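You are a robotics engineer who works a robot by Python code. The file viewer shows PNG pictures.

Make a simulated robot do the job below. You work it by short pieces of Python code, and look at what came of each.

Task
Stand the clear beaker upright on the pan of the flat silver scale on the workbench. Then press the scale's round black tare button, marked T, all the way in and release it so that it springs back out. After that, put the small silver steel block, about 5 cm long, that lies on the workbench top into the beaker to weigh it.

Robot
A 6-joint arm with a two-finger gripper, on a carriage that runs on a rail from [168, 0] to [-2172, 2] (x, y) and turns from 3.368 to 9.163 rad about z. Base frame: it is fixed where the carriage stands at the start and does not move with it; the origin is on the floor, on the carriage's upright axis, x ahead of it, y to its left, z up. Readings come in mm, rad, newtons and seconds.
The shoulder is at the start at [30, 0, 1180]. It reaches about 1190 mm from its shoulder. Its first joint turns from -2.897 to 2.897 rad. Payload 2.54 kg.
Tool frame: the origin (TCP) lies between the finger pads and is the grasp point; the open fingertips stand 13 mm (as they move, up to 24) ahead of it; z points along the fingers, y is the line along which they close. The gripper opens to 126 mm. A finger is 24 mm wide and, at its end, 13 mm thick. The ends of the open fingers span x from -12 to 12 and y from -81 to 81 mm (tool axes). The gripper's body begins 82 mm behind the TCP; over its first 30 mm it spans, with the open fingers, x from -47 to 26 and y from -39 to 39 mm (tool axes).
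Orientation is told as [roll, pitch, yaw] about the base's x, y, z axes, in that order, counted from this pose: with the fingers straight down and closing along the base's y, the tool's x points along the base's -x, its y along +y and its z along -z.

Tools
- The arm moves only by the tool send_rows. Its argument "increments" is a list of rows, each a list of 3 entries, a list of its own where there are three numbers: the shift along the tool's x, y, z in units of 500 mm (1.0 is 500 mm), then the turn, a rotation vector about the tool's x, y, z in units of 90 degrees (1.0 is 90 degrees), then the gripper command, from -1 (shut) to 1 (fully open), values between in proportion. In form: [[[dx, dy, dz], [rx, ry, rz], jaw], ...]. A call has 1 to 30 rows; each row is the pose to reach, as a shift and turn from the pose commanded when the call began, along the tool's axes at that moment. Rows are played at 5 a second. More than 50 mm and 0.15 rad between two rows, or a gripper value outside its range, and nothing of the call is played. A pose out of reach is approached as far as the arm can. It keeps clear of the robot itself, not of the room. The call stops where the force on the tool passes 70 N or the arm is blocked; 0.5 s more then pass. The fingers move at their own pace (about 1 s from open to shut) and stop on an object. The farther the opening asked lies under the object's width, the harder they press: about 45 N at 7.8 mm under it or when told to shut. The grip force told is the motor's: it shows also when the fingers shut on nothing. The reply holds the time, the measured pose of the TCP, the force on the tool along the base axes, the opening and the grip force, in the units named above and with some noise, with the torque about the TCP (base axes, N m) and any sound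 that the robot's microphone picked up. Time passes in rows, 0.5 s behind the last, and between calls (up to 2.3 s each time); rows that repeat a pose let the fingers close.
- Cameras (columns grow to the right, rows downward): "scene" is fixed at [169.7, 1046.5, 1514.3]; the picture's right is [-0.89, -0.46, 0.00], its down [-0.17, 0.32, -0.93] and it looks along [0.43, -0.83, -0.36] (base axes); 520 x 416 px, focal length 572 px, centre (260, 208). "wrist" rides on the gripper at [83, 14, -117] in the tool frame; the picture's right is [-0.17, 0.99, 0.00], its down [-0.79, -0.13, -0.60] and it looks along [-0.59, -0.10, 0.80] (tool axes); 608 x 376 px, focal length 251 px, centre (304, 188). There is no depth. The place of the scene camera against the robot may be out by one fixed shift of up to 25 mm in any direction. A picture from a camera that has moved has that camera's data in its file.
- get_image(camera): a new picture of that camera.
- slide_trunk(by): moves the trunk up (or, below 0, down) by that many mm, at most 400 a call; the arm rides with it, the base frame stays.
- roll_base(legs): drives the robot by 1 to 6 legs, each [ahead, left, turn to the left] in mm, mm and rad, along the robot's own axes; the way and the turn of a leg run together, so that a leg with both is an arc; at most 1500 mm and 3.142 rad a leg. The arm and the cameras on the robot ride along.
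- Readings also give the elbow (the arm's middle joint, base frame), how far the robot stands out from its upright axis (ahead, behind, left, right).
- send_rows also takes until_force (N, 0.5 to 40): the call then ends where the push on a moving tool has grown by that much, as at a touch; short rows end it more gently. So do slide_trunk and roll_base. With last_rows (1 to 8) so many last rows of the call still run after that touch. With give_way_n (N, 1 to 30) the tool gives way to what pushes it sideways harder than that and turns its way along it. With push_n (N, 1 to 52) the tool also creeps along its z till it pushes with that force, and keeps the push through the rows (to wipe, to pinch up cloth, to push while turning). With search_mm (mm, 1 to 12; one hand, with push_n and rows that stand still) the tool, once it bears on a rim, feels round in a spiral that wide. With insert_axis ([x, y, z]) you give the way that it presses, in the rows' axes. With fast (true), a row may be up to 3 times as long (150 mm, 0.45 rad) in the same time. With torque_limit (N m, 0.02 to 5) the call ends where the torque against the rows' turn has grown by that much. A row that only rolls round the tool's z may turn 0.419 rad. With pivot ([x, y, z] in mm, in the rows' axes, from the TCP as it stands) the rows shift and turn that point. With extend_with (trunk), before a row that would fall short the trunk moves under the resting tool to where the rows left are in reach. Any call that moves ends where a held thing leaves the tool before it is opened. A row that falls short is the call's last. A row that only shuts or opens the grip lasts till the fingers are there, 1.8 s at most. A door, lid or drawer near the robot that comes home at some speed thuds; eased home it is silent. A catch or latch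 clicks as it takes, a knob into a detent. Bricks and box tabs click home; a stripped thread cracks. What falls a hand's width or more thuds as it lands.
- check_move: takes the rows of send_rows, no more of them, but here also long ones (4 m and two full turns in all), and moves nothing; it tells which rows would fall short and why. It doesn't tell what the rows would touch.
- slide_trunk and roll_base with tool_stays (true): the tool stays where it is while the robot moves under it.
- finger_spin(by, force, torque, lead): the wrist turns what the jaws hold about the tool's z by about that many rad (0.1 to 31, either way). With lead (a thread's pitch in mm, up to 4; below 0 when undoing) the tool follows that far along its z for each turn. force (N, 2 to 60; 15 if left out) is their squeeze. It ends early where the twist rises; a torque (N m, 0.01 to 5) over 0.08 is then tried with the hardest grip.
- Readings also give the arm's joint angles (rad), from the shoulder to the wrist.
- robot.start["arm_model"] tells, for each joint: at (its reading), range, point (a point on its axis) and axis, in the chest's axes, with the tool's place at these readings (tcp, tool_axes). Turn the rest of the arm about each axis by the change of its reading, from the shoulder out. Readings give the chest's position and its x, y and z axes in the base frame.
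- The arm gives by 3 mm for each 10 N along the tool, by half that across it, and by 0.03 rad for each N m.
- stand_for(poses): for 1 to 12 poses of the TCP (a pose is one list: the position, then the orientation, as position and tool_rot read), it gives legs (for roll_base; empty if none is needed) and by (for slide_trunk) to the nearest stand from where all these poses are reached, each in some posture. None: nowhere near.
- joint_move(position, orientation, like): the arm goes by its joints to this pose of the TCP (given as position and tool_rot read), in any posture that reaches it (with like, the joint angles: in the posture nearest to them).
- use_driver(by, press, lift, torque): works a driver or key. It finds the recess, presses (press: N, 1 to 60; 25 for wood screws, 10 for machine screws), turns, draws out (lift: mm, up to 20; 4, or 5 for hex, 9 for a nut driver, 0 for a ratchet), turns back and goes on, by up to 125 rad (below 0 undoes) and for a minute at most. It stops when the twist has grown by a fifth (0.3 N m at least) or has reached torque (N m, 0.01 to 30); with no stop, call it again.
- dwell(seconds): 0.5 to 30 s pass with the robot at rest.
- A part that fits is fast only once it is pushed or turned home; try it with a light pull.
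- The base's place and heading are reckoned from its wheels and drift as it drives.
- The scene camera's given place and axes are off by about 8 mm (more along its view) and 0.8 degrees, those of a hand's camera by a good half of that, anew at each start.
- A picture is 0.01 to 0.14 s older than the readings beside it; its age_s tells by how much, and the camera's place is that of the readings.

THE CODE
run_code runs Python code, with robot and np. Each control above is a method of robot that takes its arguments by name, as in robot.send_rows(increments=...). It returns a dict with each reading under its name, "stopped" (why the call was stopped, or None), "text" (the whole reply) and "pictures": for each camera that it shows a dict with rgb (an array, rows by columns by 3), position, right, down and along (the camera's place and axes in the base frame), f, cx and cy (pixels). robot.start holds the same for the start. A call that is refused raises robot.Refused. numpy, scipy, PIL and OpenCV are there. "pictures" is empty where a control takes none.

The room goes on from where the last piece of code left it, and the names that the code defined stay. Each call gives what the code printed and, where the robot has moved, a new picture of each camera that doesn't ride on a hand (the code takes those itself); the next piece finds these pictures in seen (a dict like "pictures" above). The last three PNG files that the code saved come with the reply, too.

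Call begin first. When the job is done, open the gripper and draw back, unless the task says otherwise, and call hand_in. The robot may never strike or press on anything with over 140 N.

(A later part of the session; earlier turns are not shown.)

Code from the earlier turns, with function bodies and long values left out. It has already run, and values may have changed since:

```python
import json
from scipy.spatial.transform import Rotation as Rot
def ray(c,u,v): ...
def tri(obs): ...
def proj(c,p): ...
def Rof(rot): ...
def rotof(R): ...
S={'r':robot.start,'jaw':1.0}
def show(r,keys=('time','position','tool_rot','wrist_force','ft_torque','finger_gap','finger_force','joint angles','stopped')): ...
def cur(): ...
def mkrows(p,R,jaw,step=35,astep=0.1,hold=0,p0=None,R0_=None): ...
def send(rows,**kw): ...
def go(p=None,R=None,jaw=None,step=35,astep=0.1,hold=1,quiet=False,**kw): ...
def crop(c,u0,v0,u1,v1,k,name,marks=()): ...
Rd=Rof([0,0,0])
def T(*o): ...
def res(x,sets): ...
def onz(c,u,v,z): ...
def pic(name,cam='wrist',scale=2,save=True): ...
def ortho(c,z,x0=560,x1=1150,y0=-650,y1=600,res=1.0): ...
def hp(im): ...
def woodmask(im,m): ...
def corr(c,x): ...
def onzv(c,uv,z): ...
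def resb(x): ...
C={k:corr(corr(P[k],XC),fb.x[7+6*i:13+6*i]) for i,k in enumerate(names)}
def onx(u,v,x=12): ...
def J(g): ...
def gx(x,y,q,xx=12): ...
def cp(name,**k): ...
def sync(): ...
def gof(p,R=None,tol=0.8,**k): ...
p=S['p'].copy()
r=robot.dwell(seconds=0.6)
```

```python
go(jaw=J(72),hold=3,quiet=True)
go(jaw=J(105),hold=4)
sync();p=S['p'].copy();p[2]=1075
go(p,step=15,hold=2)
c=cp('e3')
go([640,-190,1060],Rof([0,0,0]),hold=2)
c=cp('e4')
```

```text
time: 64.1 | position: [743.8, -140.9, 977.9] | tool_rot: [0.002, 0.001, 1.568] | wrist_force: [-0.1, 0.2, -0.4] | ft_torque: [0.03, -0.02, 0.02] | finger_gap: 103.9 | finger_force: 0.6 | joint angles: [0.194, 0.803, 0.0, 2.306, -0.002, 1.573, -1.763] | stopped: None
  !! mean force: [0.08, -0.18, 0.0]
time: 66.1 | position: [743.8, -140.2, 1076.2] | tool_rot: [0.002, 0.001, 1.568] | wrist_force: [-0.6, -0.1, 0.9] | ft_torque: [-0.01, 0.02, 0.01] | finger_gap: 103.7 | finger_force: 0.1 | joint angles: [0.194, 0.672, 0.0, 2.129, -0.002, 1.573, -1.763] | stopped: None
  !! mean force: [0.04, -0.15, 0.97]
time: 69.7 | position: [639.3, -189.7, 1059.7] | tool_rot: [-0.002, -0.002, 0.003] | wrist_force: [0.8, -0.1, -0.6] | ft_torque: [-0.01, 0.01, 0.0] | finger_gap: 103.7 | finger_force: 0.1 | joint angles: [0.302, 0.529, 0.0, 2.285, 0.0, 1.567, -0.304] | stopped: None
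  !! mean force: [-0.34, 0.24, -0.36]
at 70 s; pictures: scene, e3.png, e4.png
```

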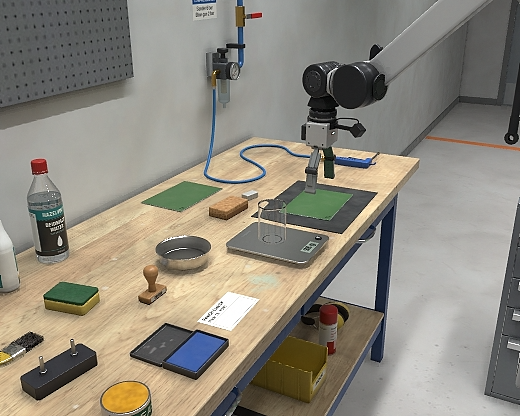

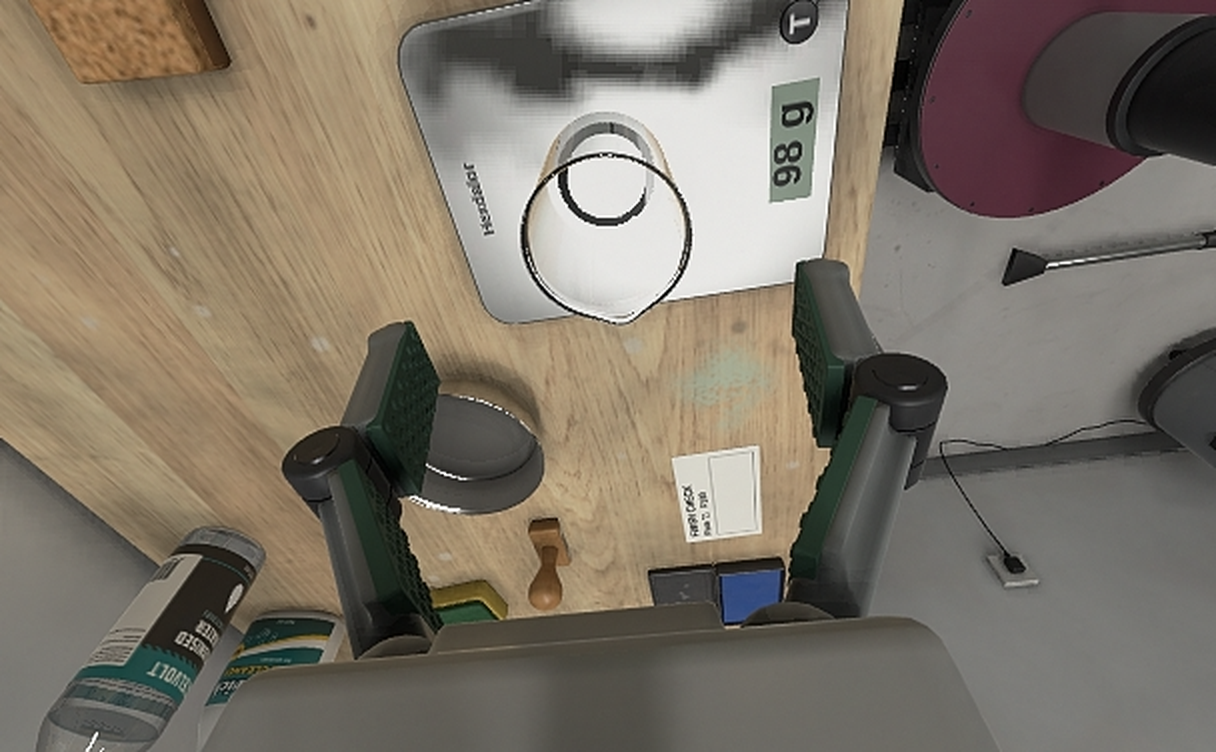

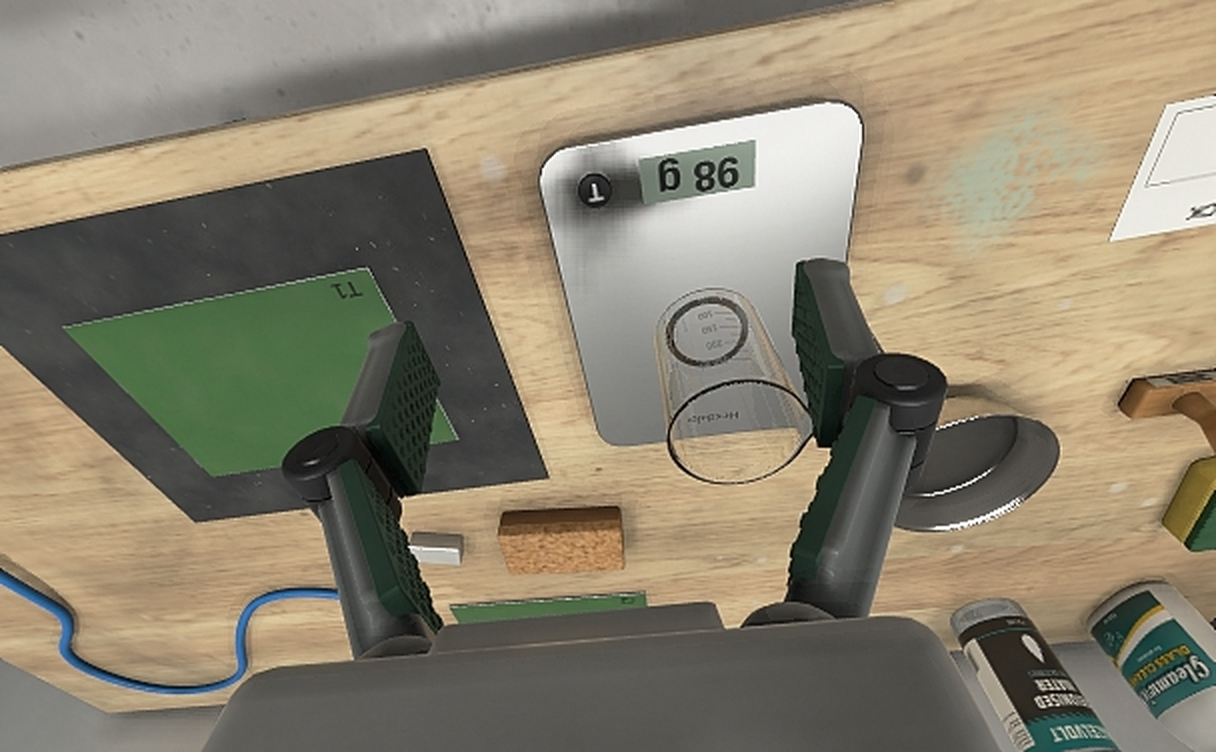

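```python
print('btn',T((C['a1'],626,241),(C['e4'],595,190),(C['e1'],862,26),(C['e2'],891,32),(C['e3'],799,21)))
go([625,-196.5,1000],jaw=J(0),hold=5,step=20)
gof(np.array([640,-196.5,950]),step=12,hold=2,until_force=5)
c=cp('f1')
u,v=proj(c,[639.8,-196.5,903]).astype(int)
crop(c,u-50,v-35,u+50,v+65,10,'f1c')
```

```text
btn (array([ 640.2, -196. ,  901.2]), [0.7, 1.4, 0.5, 0.9, 0.3])
time: 71.6 | position: [624.9, -196.7, 1000.6] | tool_rot: [-0.002, -0.004, 0.003] | wrist_force: [-0.8, 0.0, -0.4] | ft_torque: [0.0, -0.02, -0.01] | finger_gap: 0.0 | finger_force: 34.6 | joint angles: [0.319, 0.606, 0.0, 2.426, 0.0, 1.566, -0.321] | stopped: None
  !! mean force: [-0.18, 0.16, -0.31]
time: 76.0 | position: [638.7, -197.0, 951.8] | tool_rot: [-0.002, -0.004, 0.003] | wrist_force: [0.3, -1.4, -0.1] | ft_torque: [-0.01, 0.04, 0.03] | finger_gap: 0.0 | finger_force: 34.1 | joint angles: [0.312, 0.714, 0.0, 2.501, 0.0, 1.566, -0.312] | stopped: None
  !! mean force: [-0.35, -0.11, 0.15]
at 76 s; pictures: scene, f1.png, f1c.png
```

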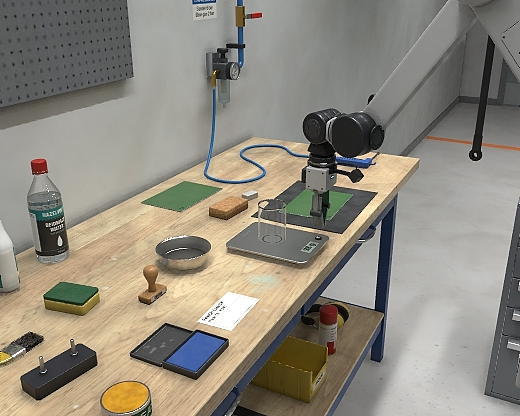

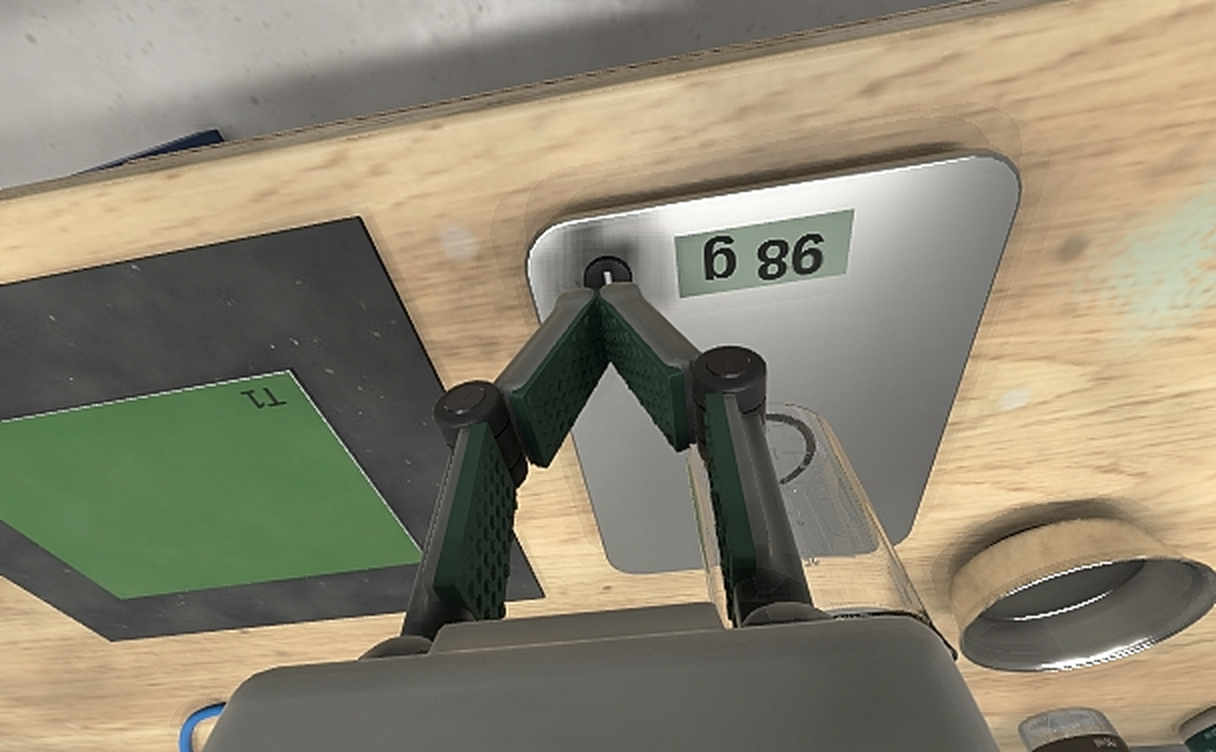

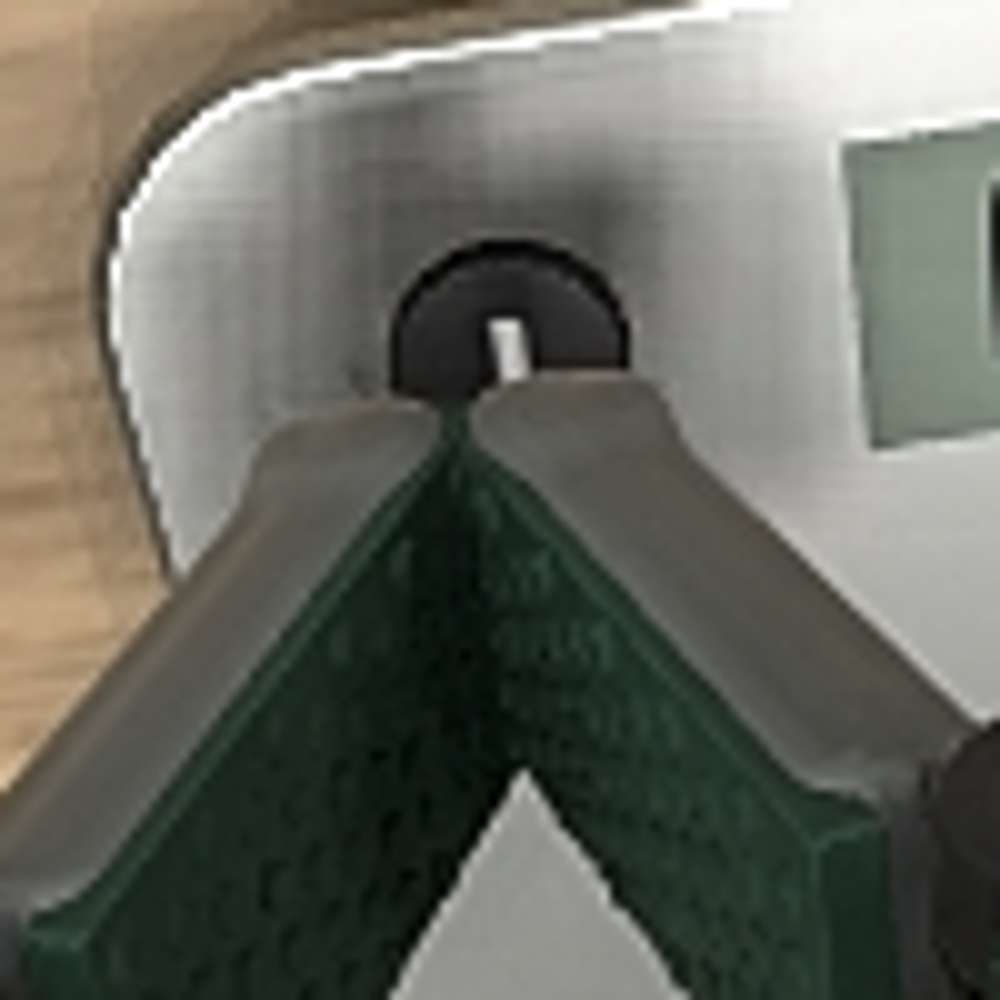

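```python
dn=np.array([0.30,-0.22,0.93]);dn/=np.linalg.norm(dn)
ax=np.cross(dn,[0,0,1.]);Rt=Rd@Rot.from_rotvec(ax/np.linalg.norm(ax)*np.arccos(dn[2])).as_matrix()
print(Rt@dn,rotof(Rt))
tipc=np.array([9,-8.5,21.])
BT=np.array([640.2,-196.2,903.])
p=BT+[0,0,25]-Rt@tipc;print(p)
S['R']=cur()[1]
gof(p,Rt,step=10,astep=0.06,hold=2)
c=cp('f2')
u,v=proj(c,BT).astype(int)
crop(c,u-50,v-40,u+50,v+60,10,'f2c',[proj(c,BT),proj(c,np.array(S['r']['position'])+cur()[1]@tipc)])
```

```text
[-0. -0. -1.] [ 0.23 -0.3  -0.04]
[ 642.2  -192.83  952.06]
time: 78.6 | position: [642.0, -192.8, 951.8] | tool_rot: [0.228, -0.299, -0.033] | wrist_force: [-0.3, -0.9, 0.2] | ft_torque: [-0.01, 0.01, -0.02] | finger_gap: 0.0 | finger_force: 35.0 | joint angles: [0.422, 0.686, 0.0, 2.604, 0.33, 1.391, -0.454] | stopped: None
  !! mean force: [0.05, -0.09, -0.28]
at 79 s; pictures: scene, f2.png, f2c.png
```

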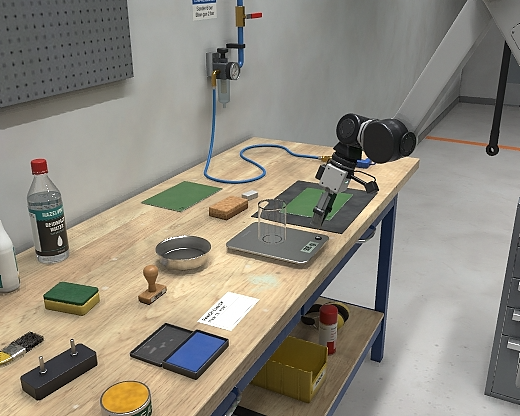

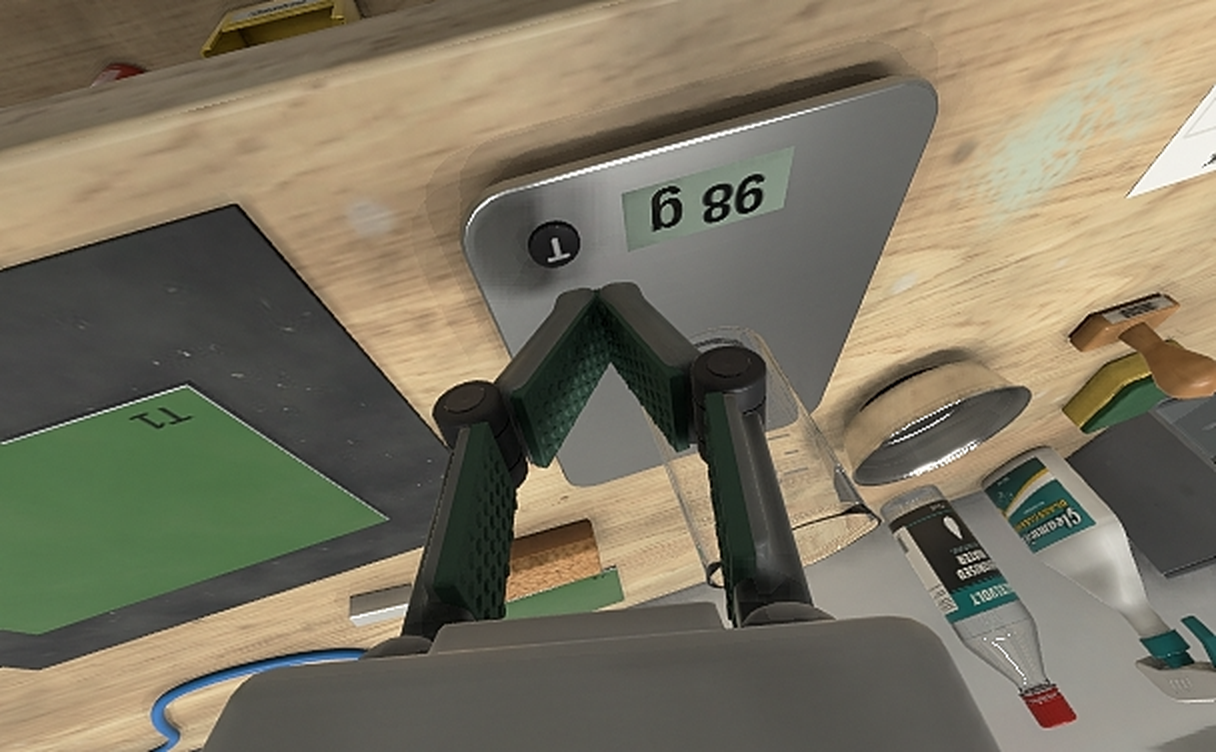

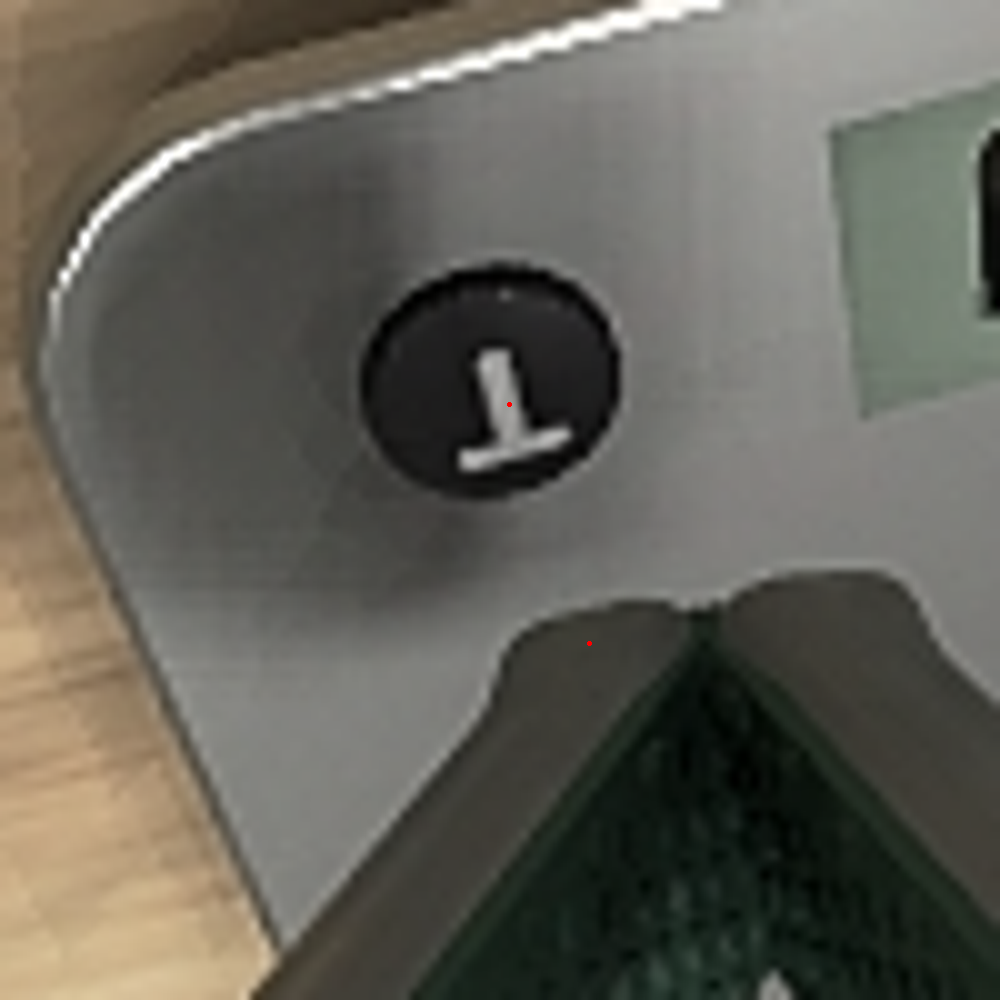

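```python
p=BT+[0,0,7]-Rt@tipc
gof(p,Rt,step=4,hold=2,until_force=3)
c=cp('f3')
u,v=proj(c,BT).astype(int)
crop(c,u-50,v-40,u+50,v+60,10,'f3c',[proj(c,BT),proj(c,np.array(S['r']['position'])+cur()[1]@tipc)])
print(np.array(S['r']['position'])+cur()[1]@tipc)
```

```text
time: 80.2 | position: [641.9, -192.2, 934.1] | tool_rot: [0.228, -0.299, -0.033] | wrist_force: [0.3, -0.3, 0.9] | ft_torque: [0.0, 0.03, 0.0] | finger_gap: 0.0 | finger_force: 34.4 | joint angles: [0.422, 0.723, 0.0, 2.639, 0.33, 1.389, -0.454] | stopped: None
  !! mean force: [-0.08, 0.08, -0.05]
[ 639.78 -195.67  910.06]
at 80 s; pictures: scene, f3.png, f3c.png
```

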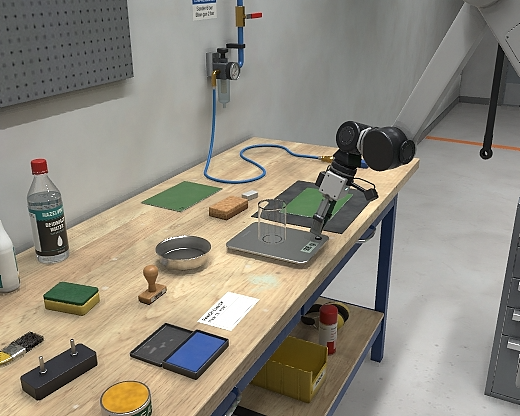

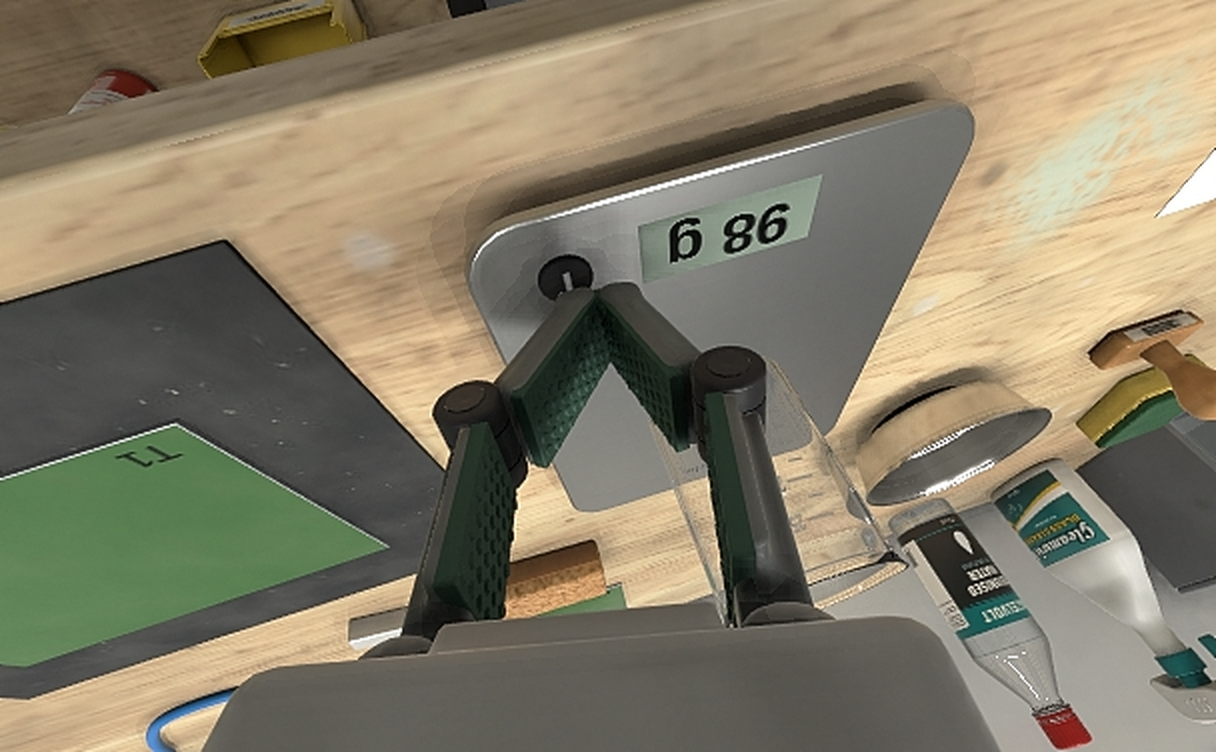

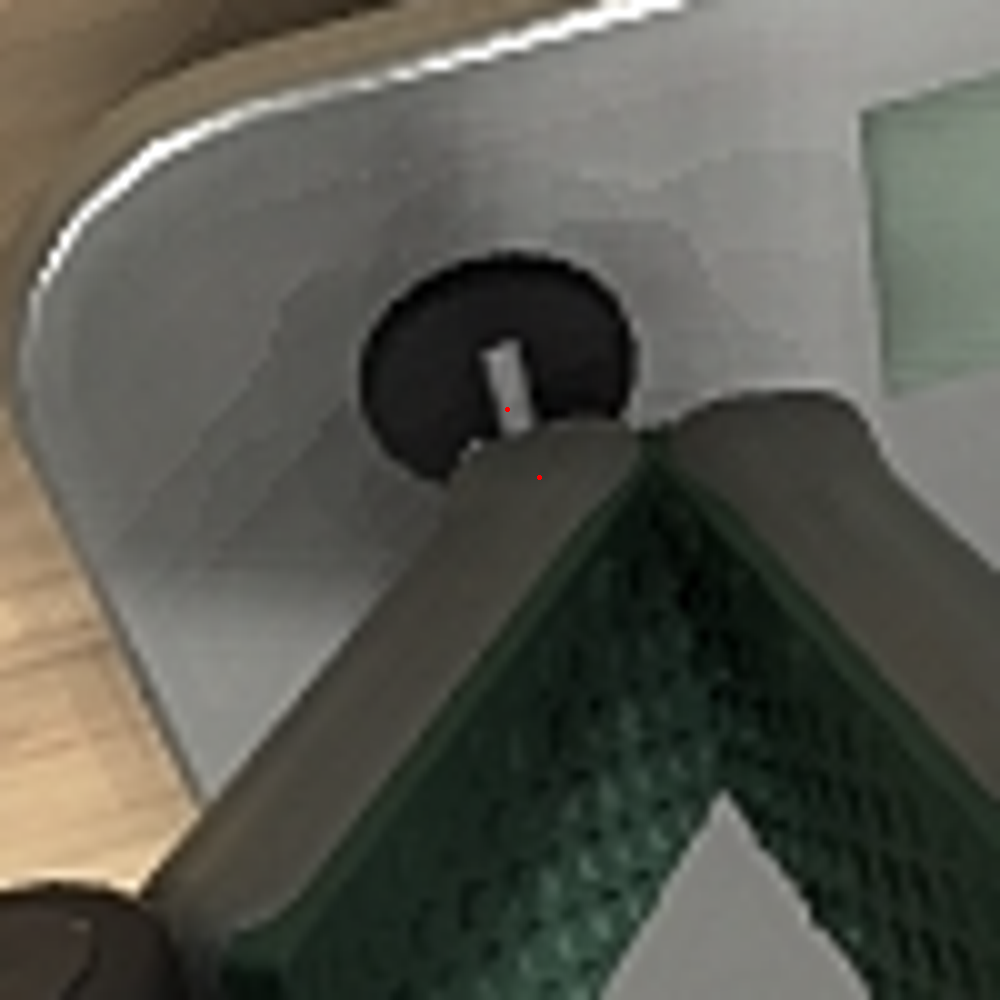

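```python
sync();p0=S['p'].copy();dt=cur()[1].T@np.array([0,0,-1.])
depths=[0.8*i for i in range(1,24)];e=depths[-1]
depths+=[e,e-5,e-10,e-15]
rows=[[list(map(float,dt*d/500)),[0,0,0],-1.0] for d in depths]
r=send(rows,until_force=10,last_rows=4);print(r['text']);sync()
print('rise vs start',S['p']-p0)
r=robot.dwell(seconds=1.5);S['r']=r
c=cp('f4')
u,v=proj(c,BT).astype(int)
crop(c,u-50,v-40,u+50,v+60,10,'f4c',[proj(c,BT)])
```

```text
time: 86.1
position: [640.7, -193.0, 937.6]
tool_rot: [0.228, -0.298, -0.033]
wrist_force: [0.5, -0.2, -0.7]
ft_torque: [-0.01, -0.03, 0.04]
finger_gap: 0.0
finger_force: 34.4
joint angles: [0.422, 0.714, 0.0, 2.63, 0.33, 1.391, -0.454]
elbow: [297.4, -119.2, 1518.9]
joints allow a turn about the tool's z of: [3.316, -2.443]
a touch in row 20; it went on from row 24
trunk travel left (down, up): [-400.0, 90.0]
robot x, y, heading: [-0.1, 1.9, -0.001]
stands out: [660.0, 2402.0, 288.0, 302.0]
chest position: [-0.4, -0.8, 1179.9]
chest axes: [[1.0, 0.0, 0.0], [0.0, 1.0, 0.0], [0.0, 0.0, 1.0]]
heard: click
rise vs start [-1.2 -0.8  3.5]
at 88 s; pictures: scene, f4.png, f4c.png
```

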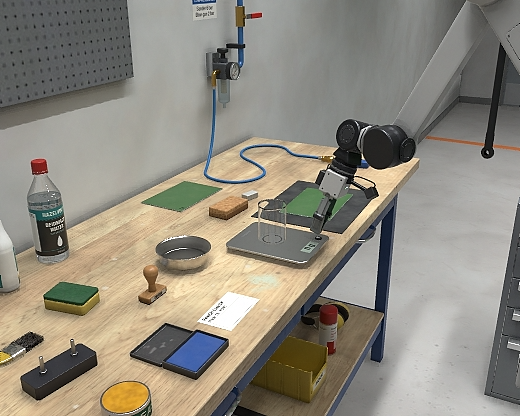

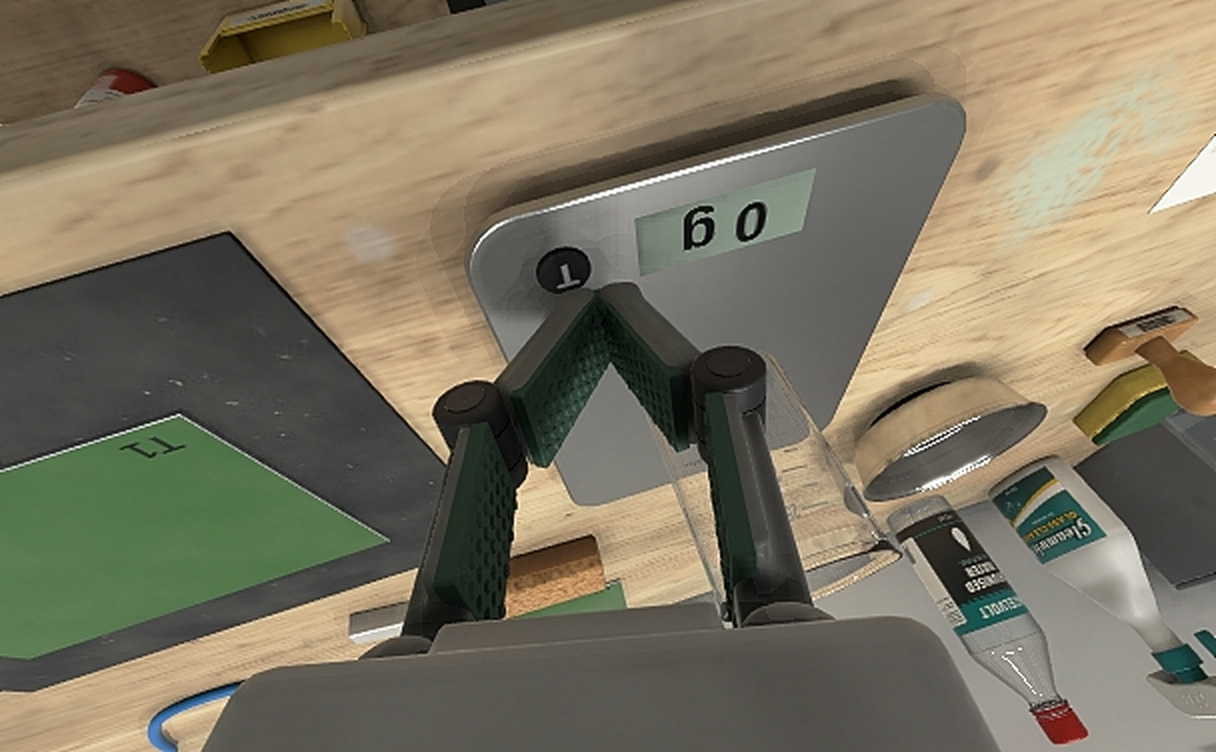

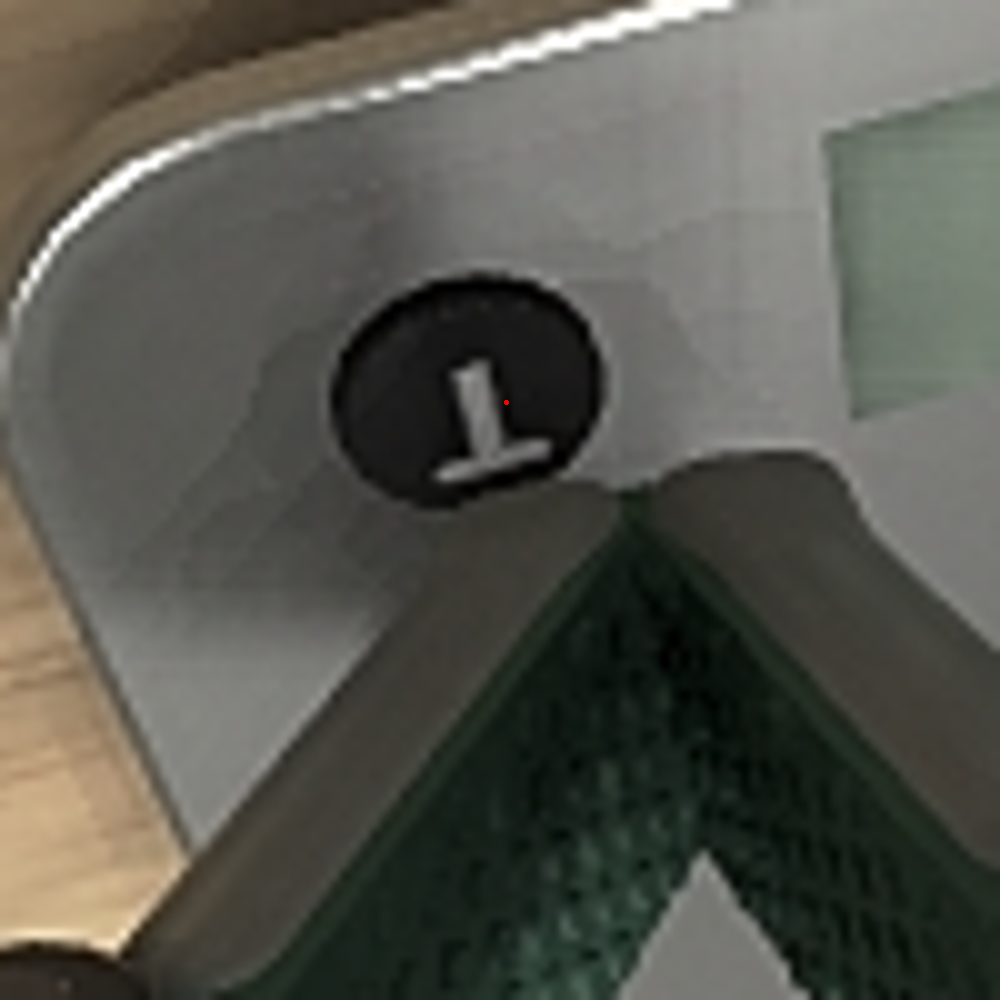

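```python
S['R']=cur()[1]
go([635,-200,1060],step=25,quiet=True)
go([760,-400,1060],Rd,jaw=J(100),hold=2)
c=cp('h1',save=False)
go([900,-407,990],Rd,hold=3)
c=cp('h2')
u,v=proj(c,[946,-407,895]).astype(int)
crop(c,u-60,v-45,u+60,v+45,10,'h2c')
```

```text
time: 91.4 | position: [758.8, -399.7, 1058.9] | tool_rot: [0.008, -0.004, -0.003] | wrist_force: [-0.6, -0.4, -0.5] | ft_torque: [0.0, 0.02, 0.0] | finger_gap: 98.3 | finger_force: 0.0 | joint angles: [0.506, 0.906, 0.0, 1.972, 0.01, 1.569, -0.504] | stopped: None
  !! mean force: [0.08, -0.81, 0.54]
time: 93.3 | position: [898.4, -406.2, 988.9] | tool_rot: [0.003, -0.006, -0.003] | wrist_force: [-0.5, -0.4, -0.6] | ft_torque: [0.0, 0.01, -0.03] | finger_gap: 98.3 | finger_force: 0.0 | joint angles: [0.438, 1.482, 0.0, 1.557, 0.005, 1.567, -0.436] | stopped: None
  !! mean force: [0.04, -0.05, 0.16]
at 93 s; pictures: scene, h2.png, h2c.png
```

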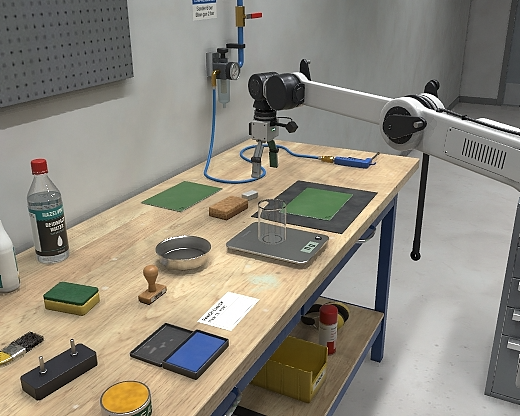

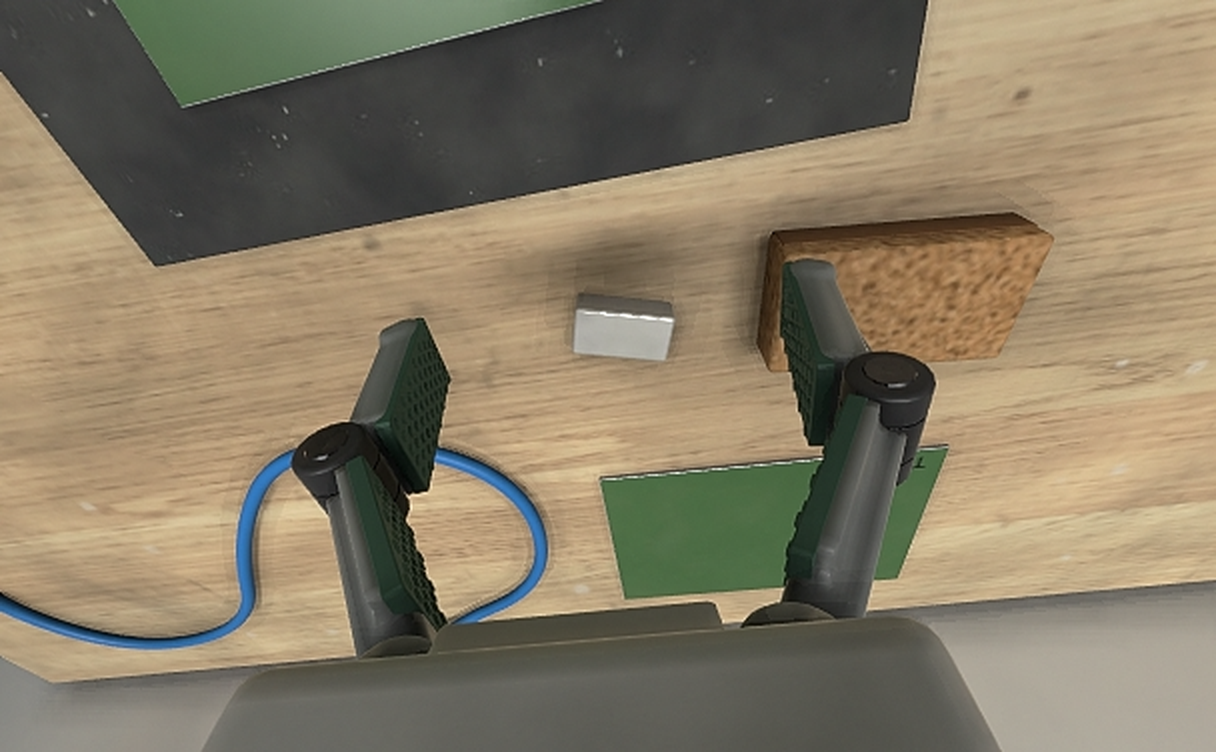

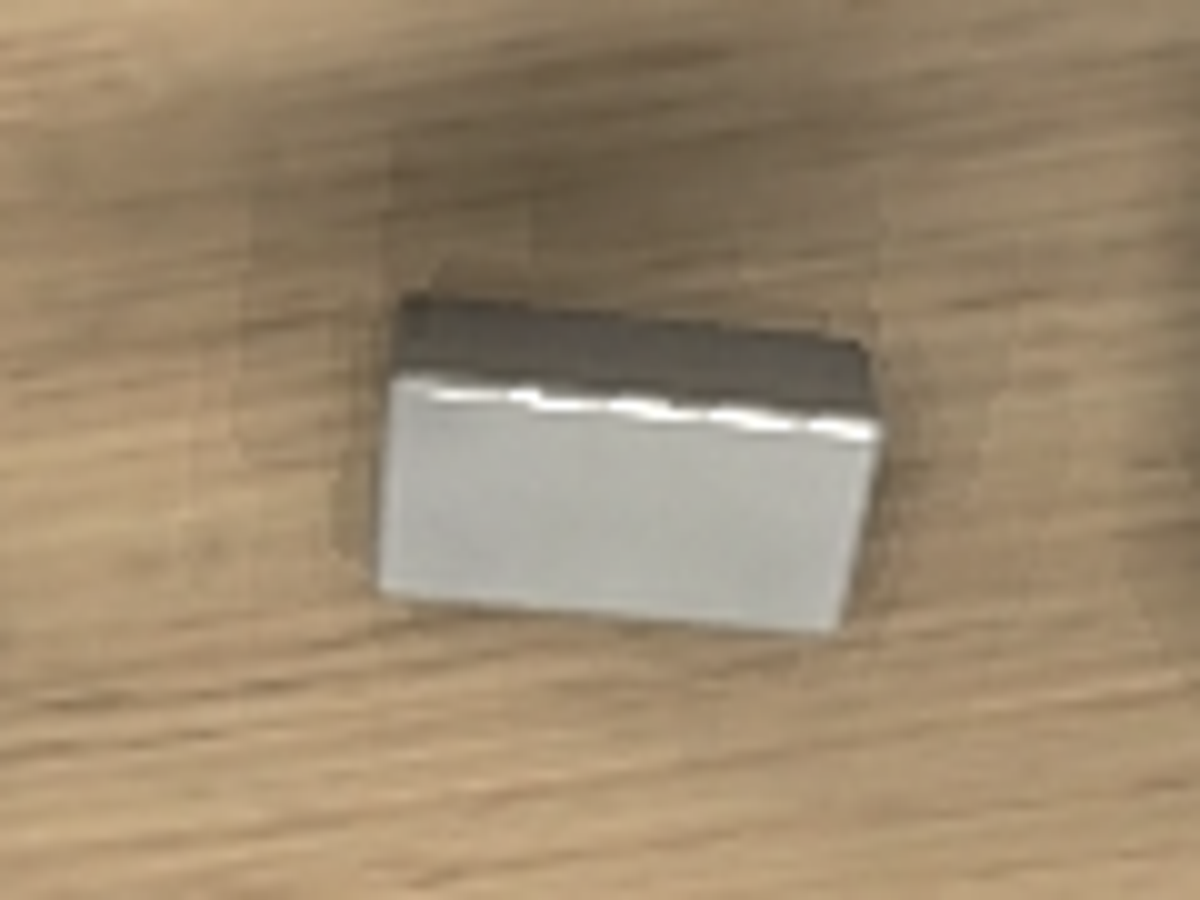

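```python
print(S['r']['text'])
c=C['h2'];u0,v0=u-60,v-45
def hp_(x,y,z): return onz(c,u0+x/10,v0+y/10,z)
b1_,b2_=hp_(402,296,884),hp_(864,343,884);print(b1_,b2_,np.linalg.norm(b2_-b1_))
for z in (896,898,900,902,904):
    q=[hp_(x,y,z) for x,y in [(390,374),(884,424),(838,634),(378,594)]]
    print(z,np.round(q,1)[:,:2].tolist(),[round(np.linalg.norm(q[i]-q[(i+1)%4]),1) for i in range(4)])
c1=C['h1'];u1,v1=proj(c1,[946,-407,895]).astype(int);crop(c1,u1-40,v1-30,u1+40,v1+30,12,'h1c')
print(u1,v1)
print(json.dumps(robot.start['arm_model']))
```

```text
time: 93.3
position: [898.4, -406.2, 988.9]
tool_rot: [0.003, -0.006, -0.003]
wrist_force: [-0.5, -0.4, -0.6]
mean force: [0.04, -0.05, 0.16]
ft_torque: [0.0, 0.01, -0.03]
finger_gap: 98.3
finger_force: 0.0
joint angles: [0.438, 1.482, 0.0, 1.557, 0.005, 1.567, -0.436]
elbow: [433.5, -188.9, 1221.3]
joints allow a turn about the tool's z of: [0.0, 0.0]
trunk travel left (down, up): [-400.0, 90.0]
robot x, y, heading: [-0.1, 1.9, -0.001]
stands out: [948.0, 2402.0, 288.0, 473.0]
chest position: [-0.5, -0.8, 1179.9]
chest axes: [[1.0, 0.0, 0.0], [0.0, 1.0, 0.0], [0.0, 0.0, 1.0]]
[ 931.68 -424.63  884.  ] [ 944.68 -380.03  884.  ] 46.45365500139156
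896 [[933.5, -425.7], [947.1, -379.6], [971.2, -386.4], [958.3, -432.1]] [np.float64(48.0), np.float64(25.1), np.float64(47.5), np.float64(25.6)]
898 [[932.4, -425.4], [945.9, -379.7], [969.8, -386.5], [957.0, -431.7]] [np.float64(47.6), np.float64(24.9), np.float64(47.0), np.float64(25.3)]
900 [[931.3, -425.0], [944.6, -379.8], [968.3, -386.5], [955.6, -431.3]] [np.float64(47.1), np.float64(24.6), np.float64(46.6), np.float64(25.1)]
902 [[930.3, -424.7], [943.4, -379.9], [966.9, -386.6], [954.3, -430.9]] [np.float64(46.7), np.float64(24.4), np.float64(46.1), np.float64(24.8)]
904 [[929.2, -424.4], [942.2, -380.1], [965.4, -386.6], [953.0, -430.6]] [np.float64(46.2), np.float64(24.2), np.float64(45.7), np.float64(24.6)]
318 215
{"at": [0.8491, 0.00628, 0.0, 1.81584, 0.0, 1.5708, -0.84893], "range": [[-2.86234, 2.86234], [-0.90757, 1.46608], [0.0, 0.0], [0.48869, 2.9147], [-2.86234, 2.86234], [-2.00713, 2.00713], [-3.00197, 3.00197]], "point": [[30.0, 0.0, -178.0], [30.0, 0.0, 0.0], [30.6, -0.6, 134.2], [31.9, -2.1, 447.2], [296.5, -302.7, 347.1], [362.5, -377.8, 347.1], [362.5, -377.8, 282.1]], "axis": [[0.0, 0.0, -1.0], [0.0, 0.0, 0.0], [0.0, 0.0, 0.0], [0.0, 0.0, 0.0], [0.6607, -0.7507, 0.0], [0.7507, 0.6607, -0.0001], [-0.0001, 0.0, -1.0]], "slides": [false, false, false, false, false, false, false], "tcp": [362.5, -377.8, 111.4], "tool_axes": [[-1.0, 0.0001, 0.0001], [0.0, 1.0, 0.0], [-0.0001, 0.0, -1.0]]}
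at 93 s; pictures: h1c.png
```

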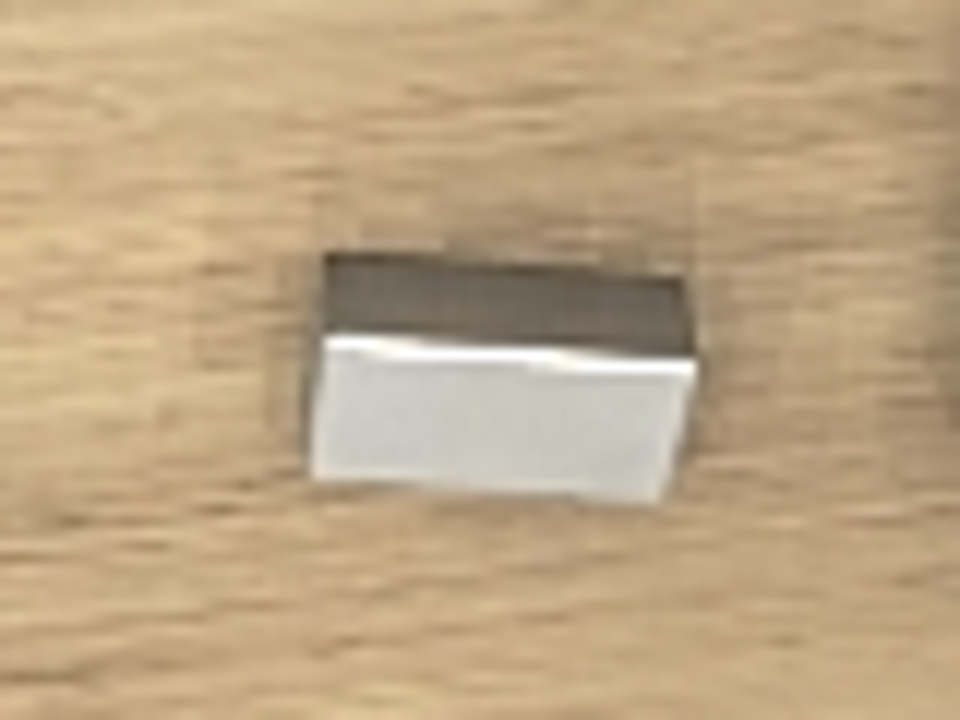

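```python
sync();S['R']=cur()[1]
go([720,-350,1150],Rof([0,0,0.6]),hold=1)
r=robot.roll_base(legs=[[150,0,0]]);S['r']=r;print(r['text'])
S['p'],S['R']=cur()
```

```text
time: 95.4 | position: [722.1, -351.6, 1150.5] | tool_rot: [0.001, -0.005, 0.598] | wrist_force: [-0.1, 0.5, -1.5] | ft_torque: [0.02, -0.02, -0.04] | finger_gap: 98.9 | finger_force: 0.1 | joint angles: [0.473, 0.695, 0.0, 1.908, 0.003, 1.569, -1.07] | stopped: None
time: 97.1
position: [869.5, -352.0, 1152.6]
tool_rot: [0.003, -0.003, 0.598]
wrist_force: [-0.3, -0.2, -1.1]
ft_torque: [0.0, 0.0, -0.01]
finger_gap: 98.9
finger_force: 0.7
joint angles: [0.471, 0.696, 0.0, 1.906, 0.003, 1.573, -1.068]
elbow: [434.1, -129.0, 1520.2]
trunk travel left (down, up): [-400.0, 90.0]
robot x, y, heading: [147.3, 0.5, 0.005]
stands out: [772.0, 2550.0, 288.0, 413.0]
chest position: [147.3, -0.0, 1179.5]
chest axes: [[1.0, 0.0013, 0.0003], [-0.0013, 1.0, 0.0], [-0.0003, 0.0, 1.0]]
at 97 s; pictures: scene
```

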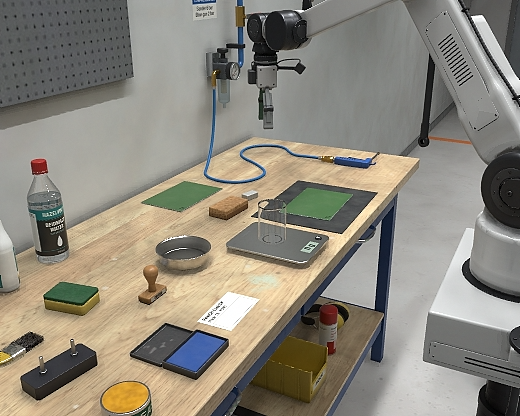

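```python
def Rlean(yaw,th): return Rof([0,0,yaw])@Rot.from_rotvec([0,th,0]).as_matrix()
yb=np.pi/2-np.radians(16.2)
print(Rlean(yb,np.radians(45)))
go([945,-425,1000],Rof([0,0,yb]),jaw=J(70),hold=3)
c=cp('i1')
u,v=proj(c,[950,-405.6,895]).astype(int);u0,v0=u-50,v-50
cor=[[931.3,-425.0,900],[944.6,-379.8,900],[968.3,-386.5,900],[955.6,-431.3,900]]
crop(c,u0,v0,u0+100,v0+100,10,'i1c',[proj(c,q) for q in cor])
print(S['r']['text'])
```

```text
[[-0.2  -0.96 -0.2 ]
 [-0.68  0.28 -0.68]
 [ 0.71  0.   -0.71]]
time: 99.2 | position: [944.8, -423.7, 999.2] | tool_rot: [0.007, 0.0, 1.286] | wrist_force: [0.9, 0.4, -0.6] | ft_torque: [-0.04, 0.01, 0.0] | finger_gap: 69.2 | finger_force: 0.4 | joint angles: [0.506, 1.084, 0.0, 1.953, -0.002, 1.578, -1.791] | stopped: None
  !! mean force: [0.46, -0.05, -0.22]
time: 99.2
position: [944.8, -423.7, 999.2]
tool_rot: [0.007, 0.0, 1.286]
wrist_force: [0.9, 0.4, -0.6]
mean force: [0.46, -0.05, -0.22]
ft_torque: [-0.04, 0.01, 0.0]
finger_gap: 69.2
finger_force: 0.4
joint angles: [0.506, 1.084, 0.0, 1.953, -0.002, 1.578, -1.791]
elbow: [525.4, -191.3, 1386.7]
joints allow a turn about the tool's z of: [4.712, -1.222]
trunk travel left (down, up): [-400.0, 90.0]
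robot x, y, heading: [146.9, -2.5, 0.003]
stands out: [855.0, 2550.0, 288.0, 528.0]
chest position: [147.3, 0.1, 1180.2]
chest axes: [[1.0, 0.0013, 0.0], [-0.0013, 1.0, 0.0], [0.0, 0.0, 1.0]]
at 99 s; pictures: scene, i1.png, i1c.png
```

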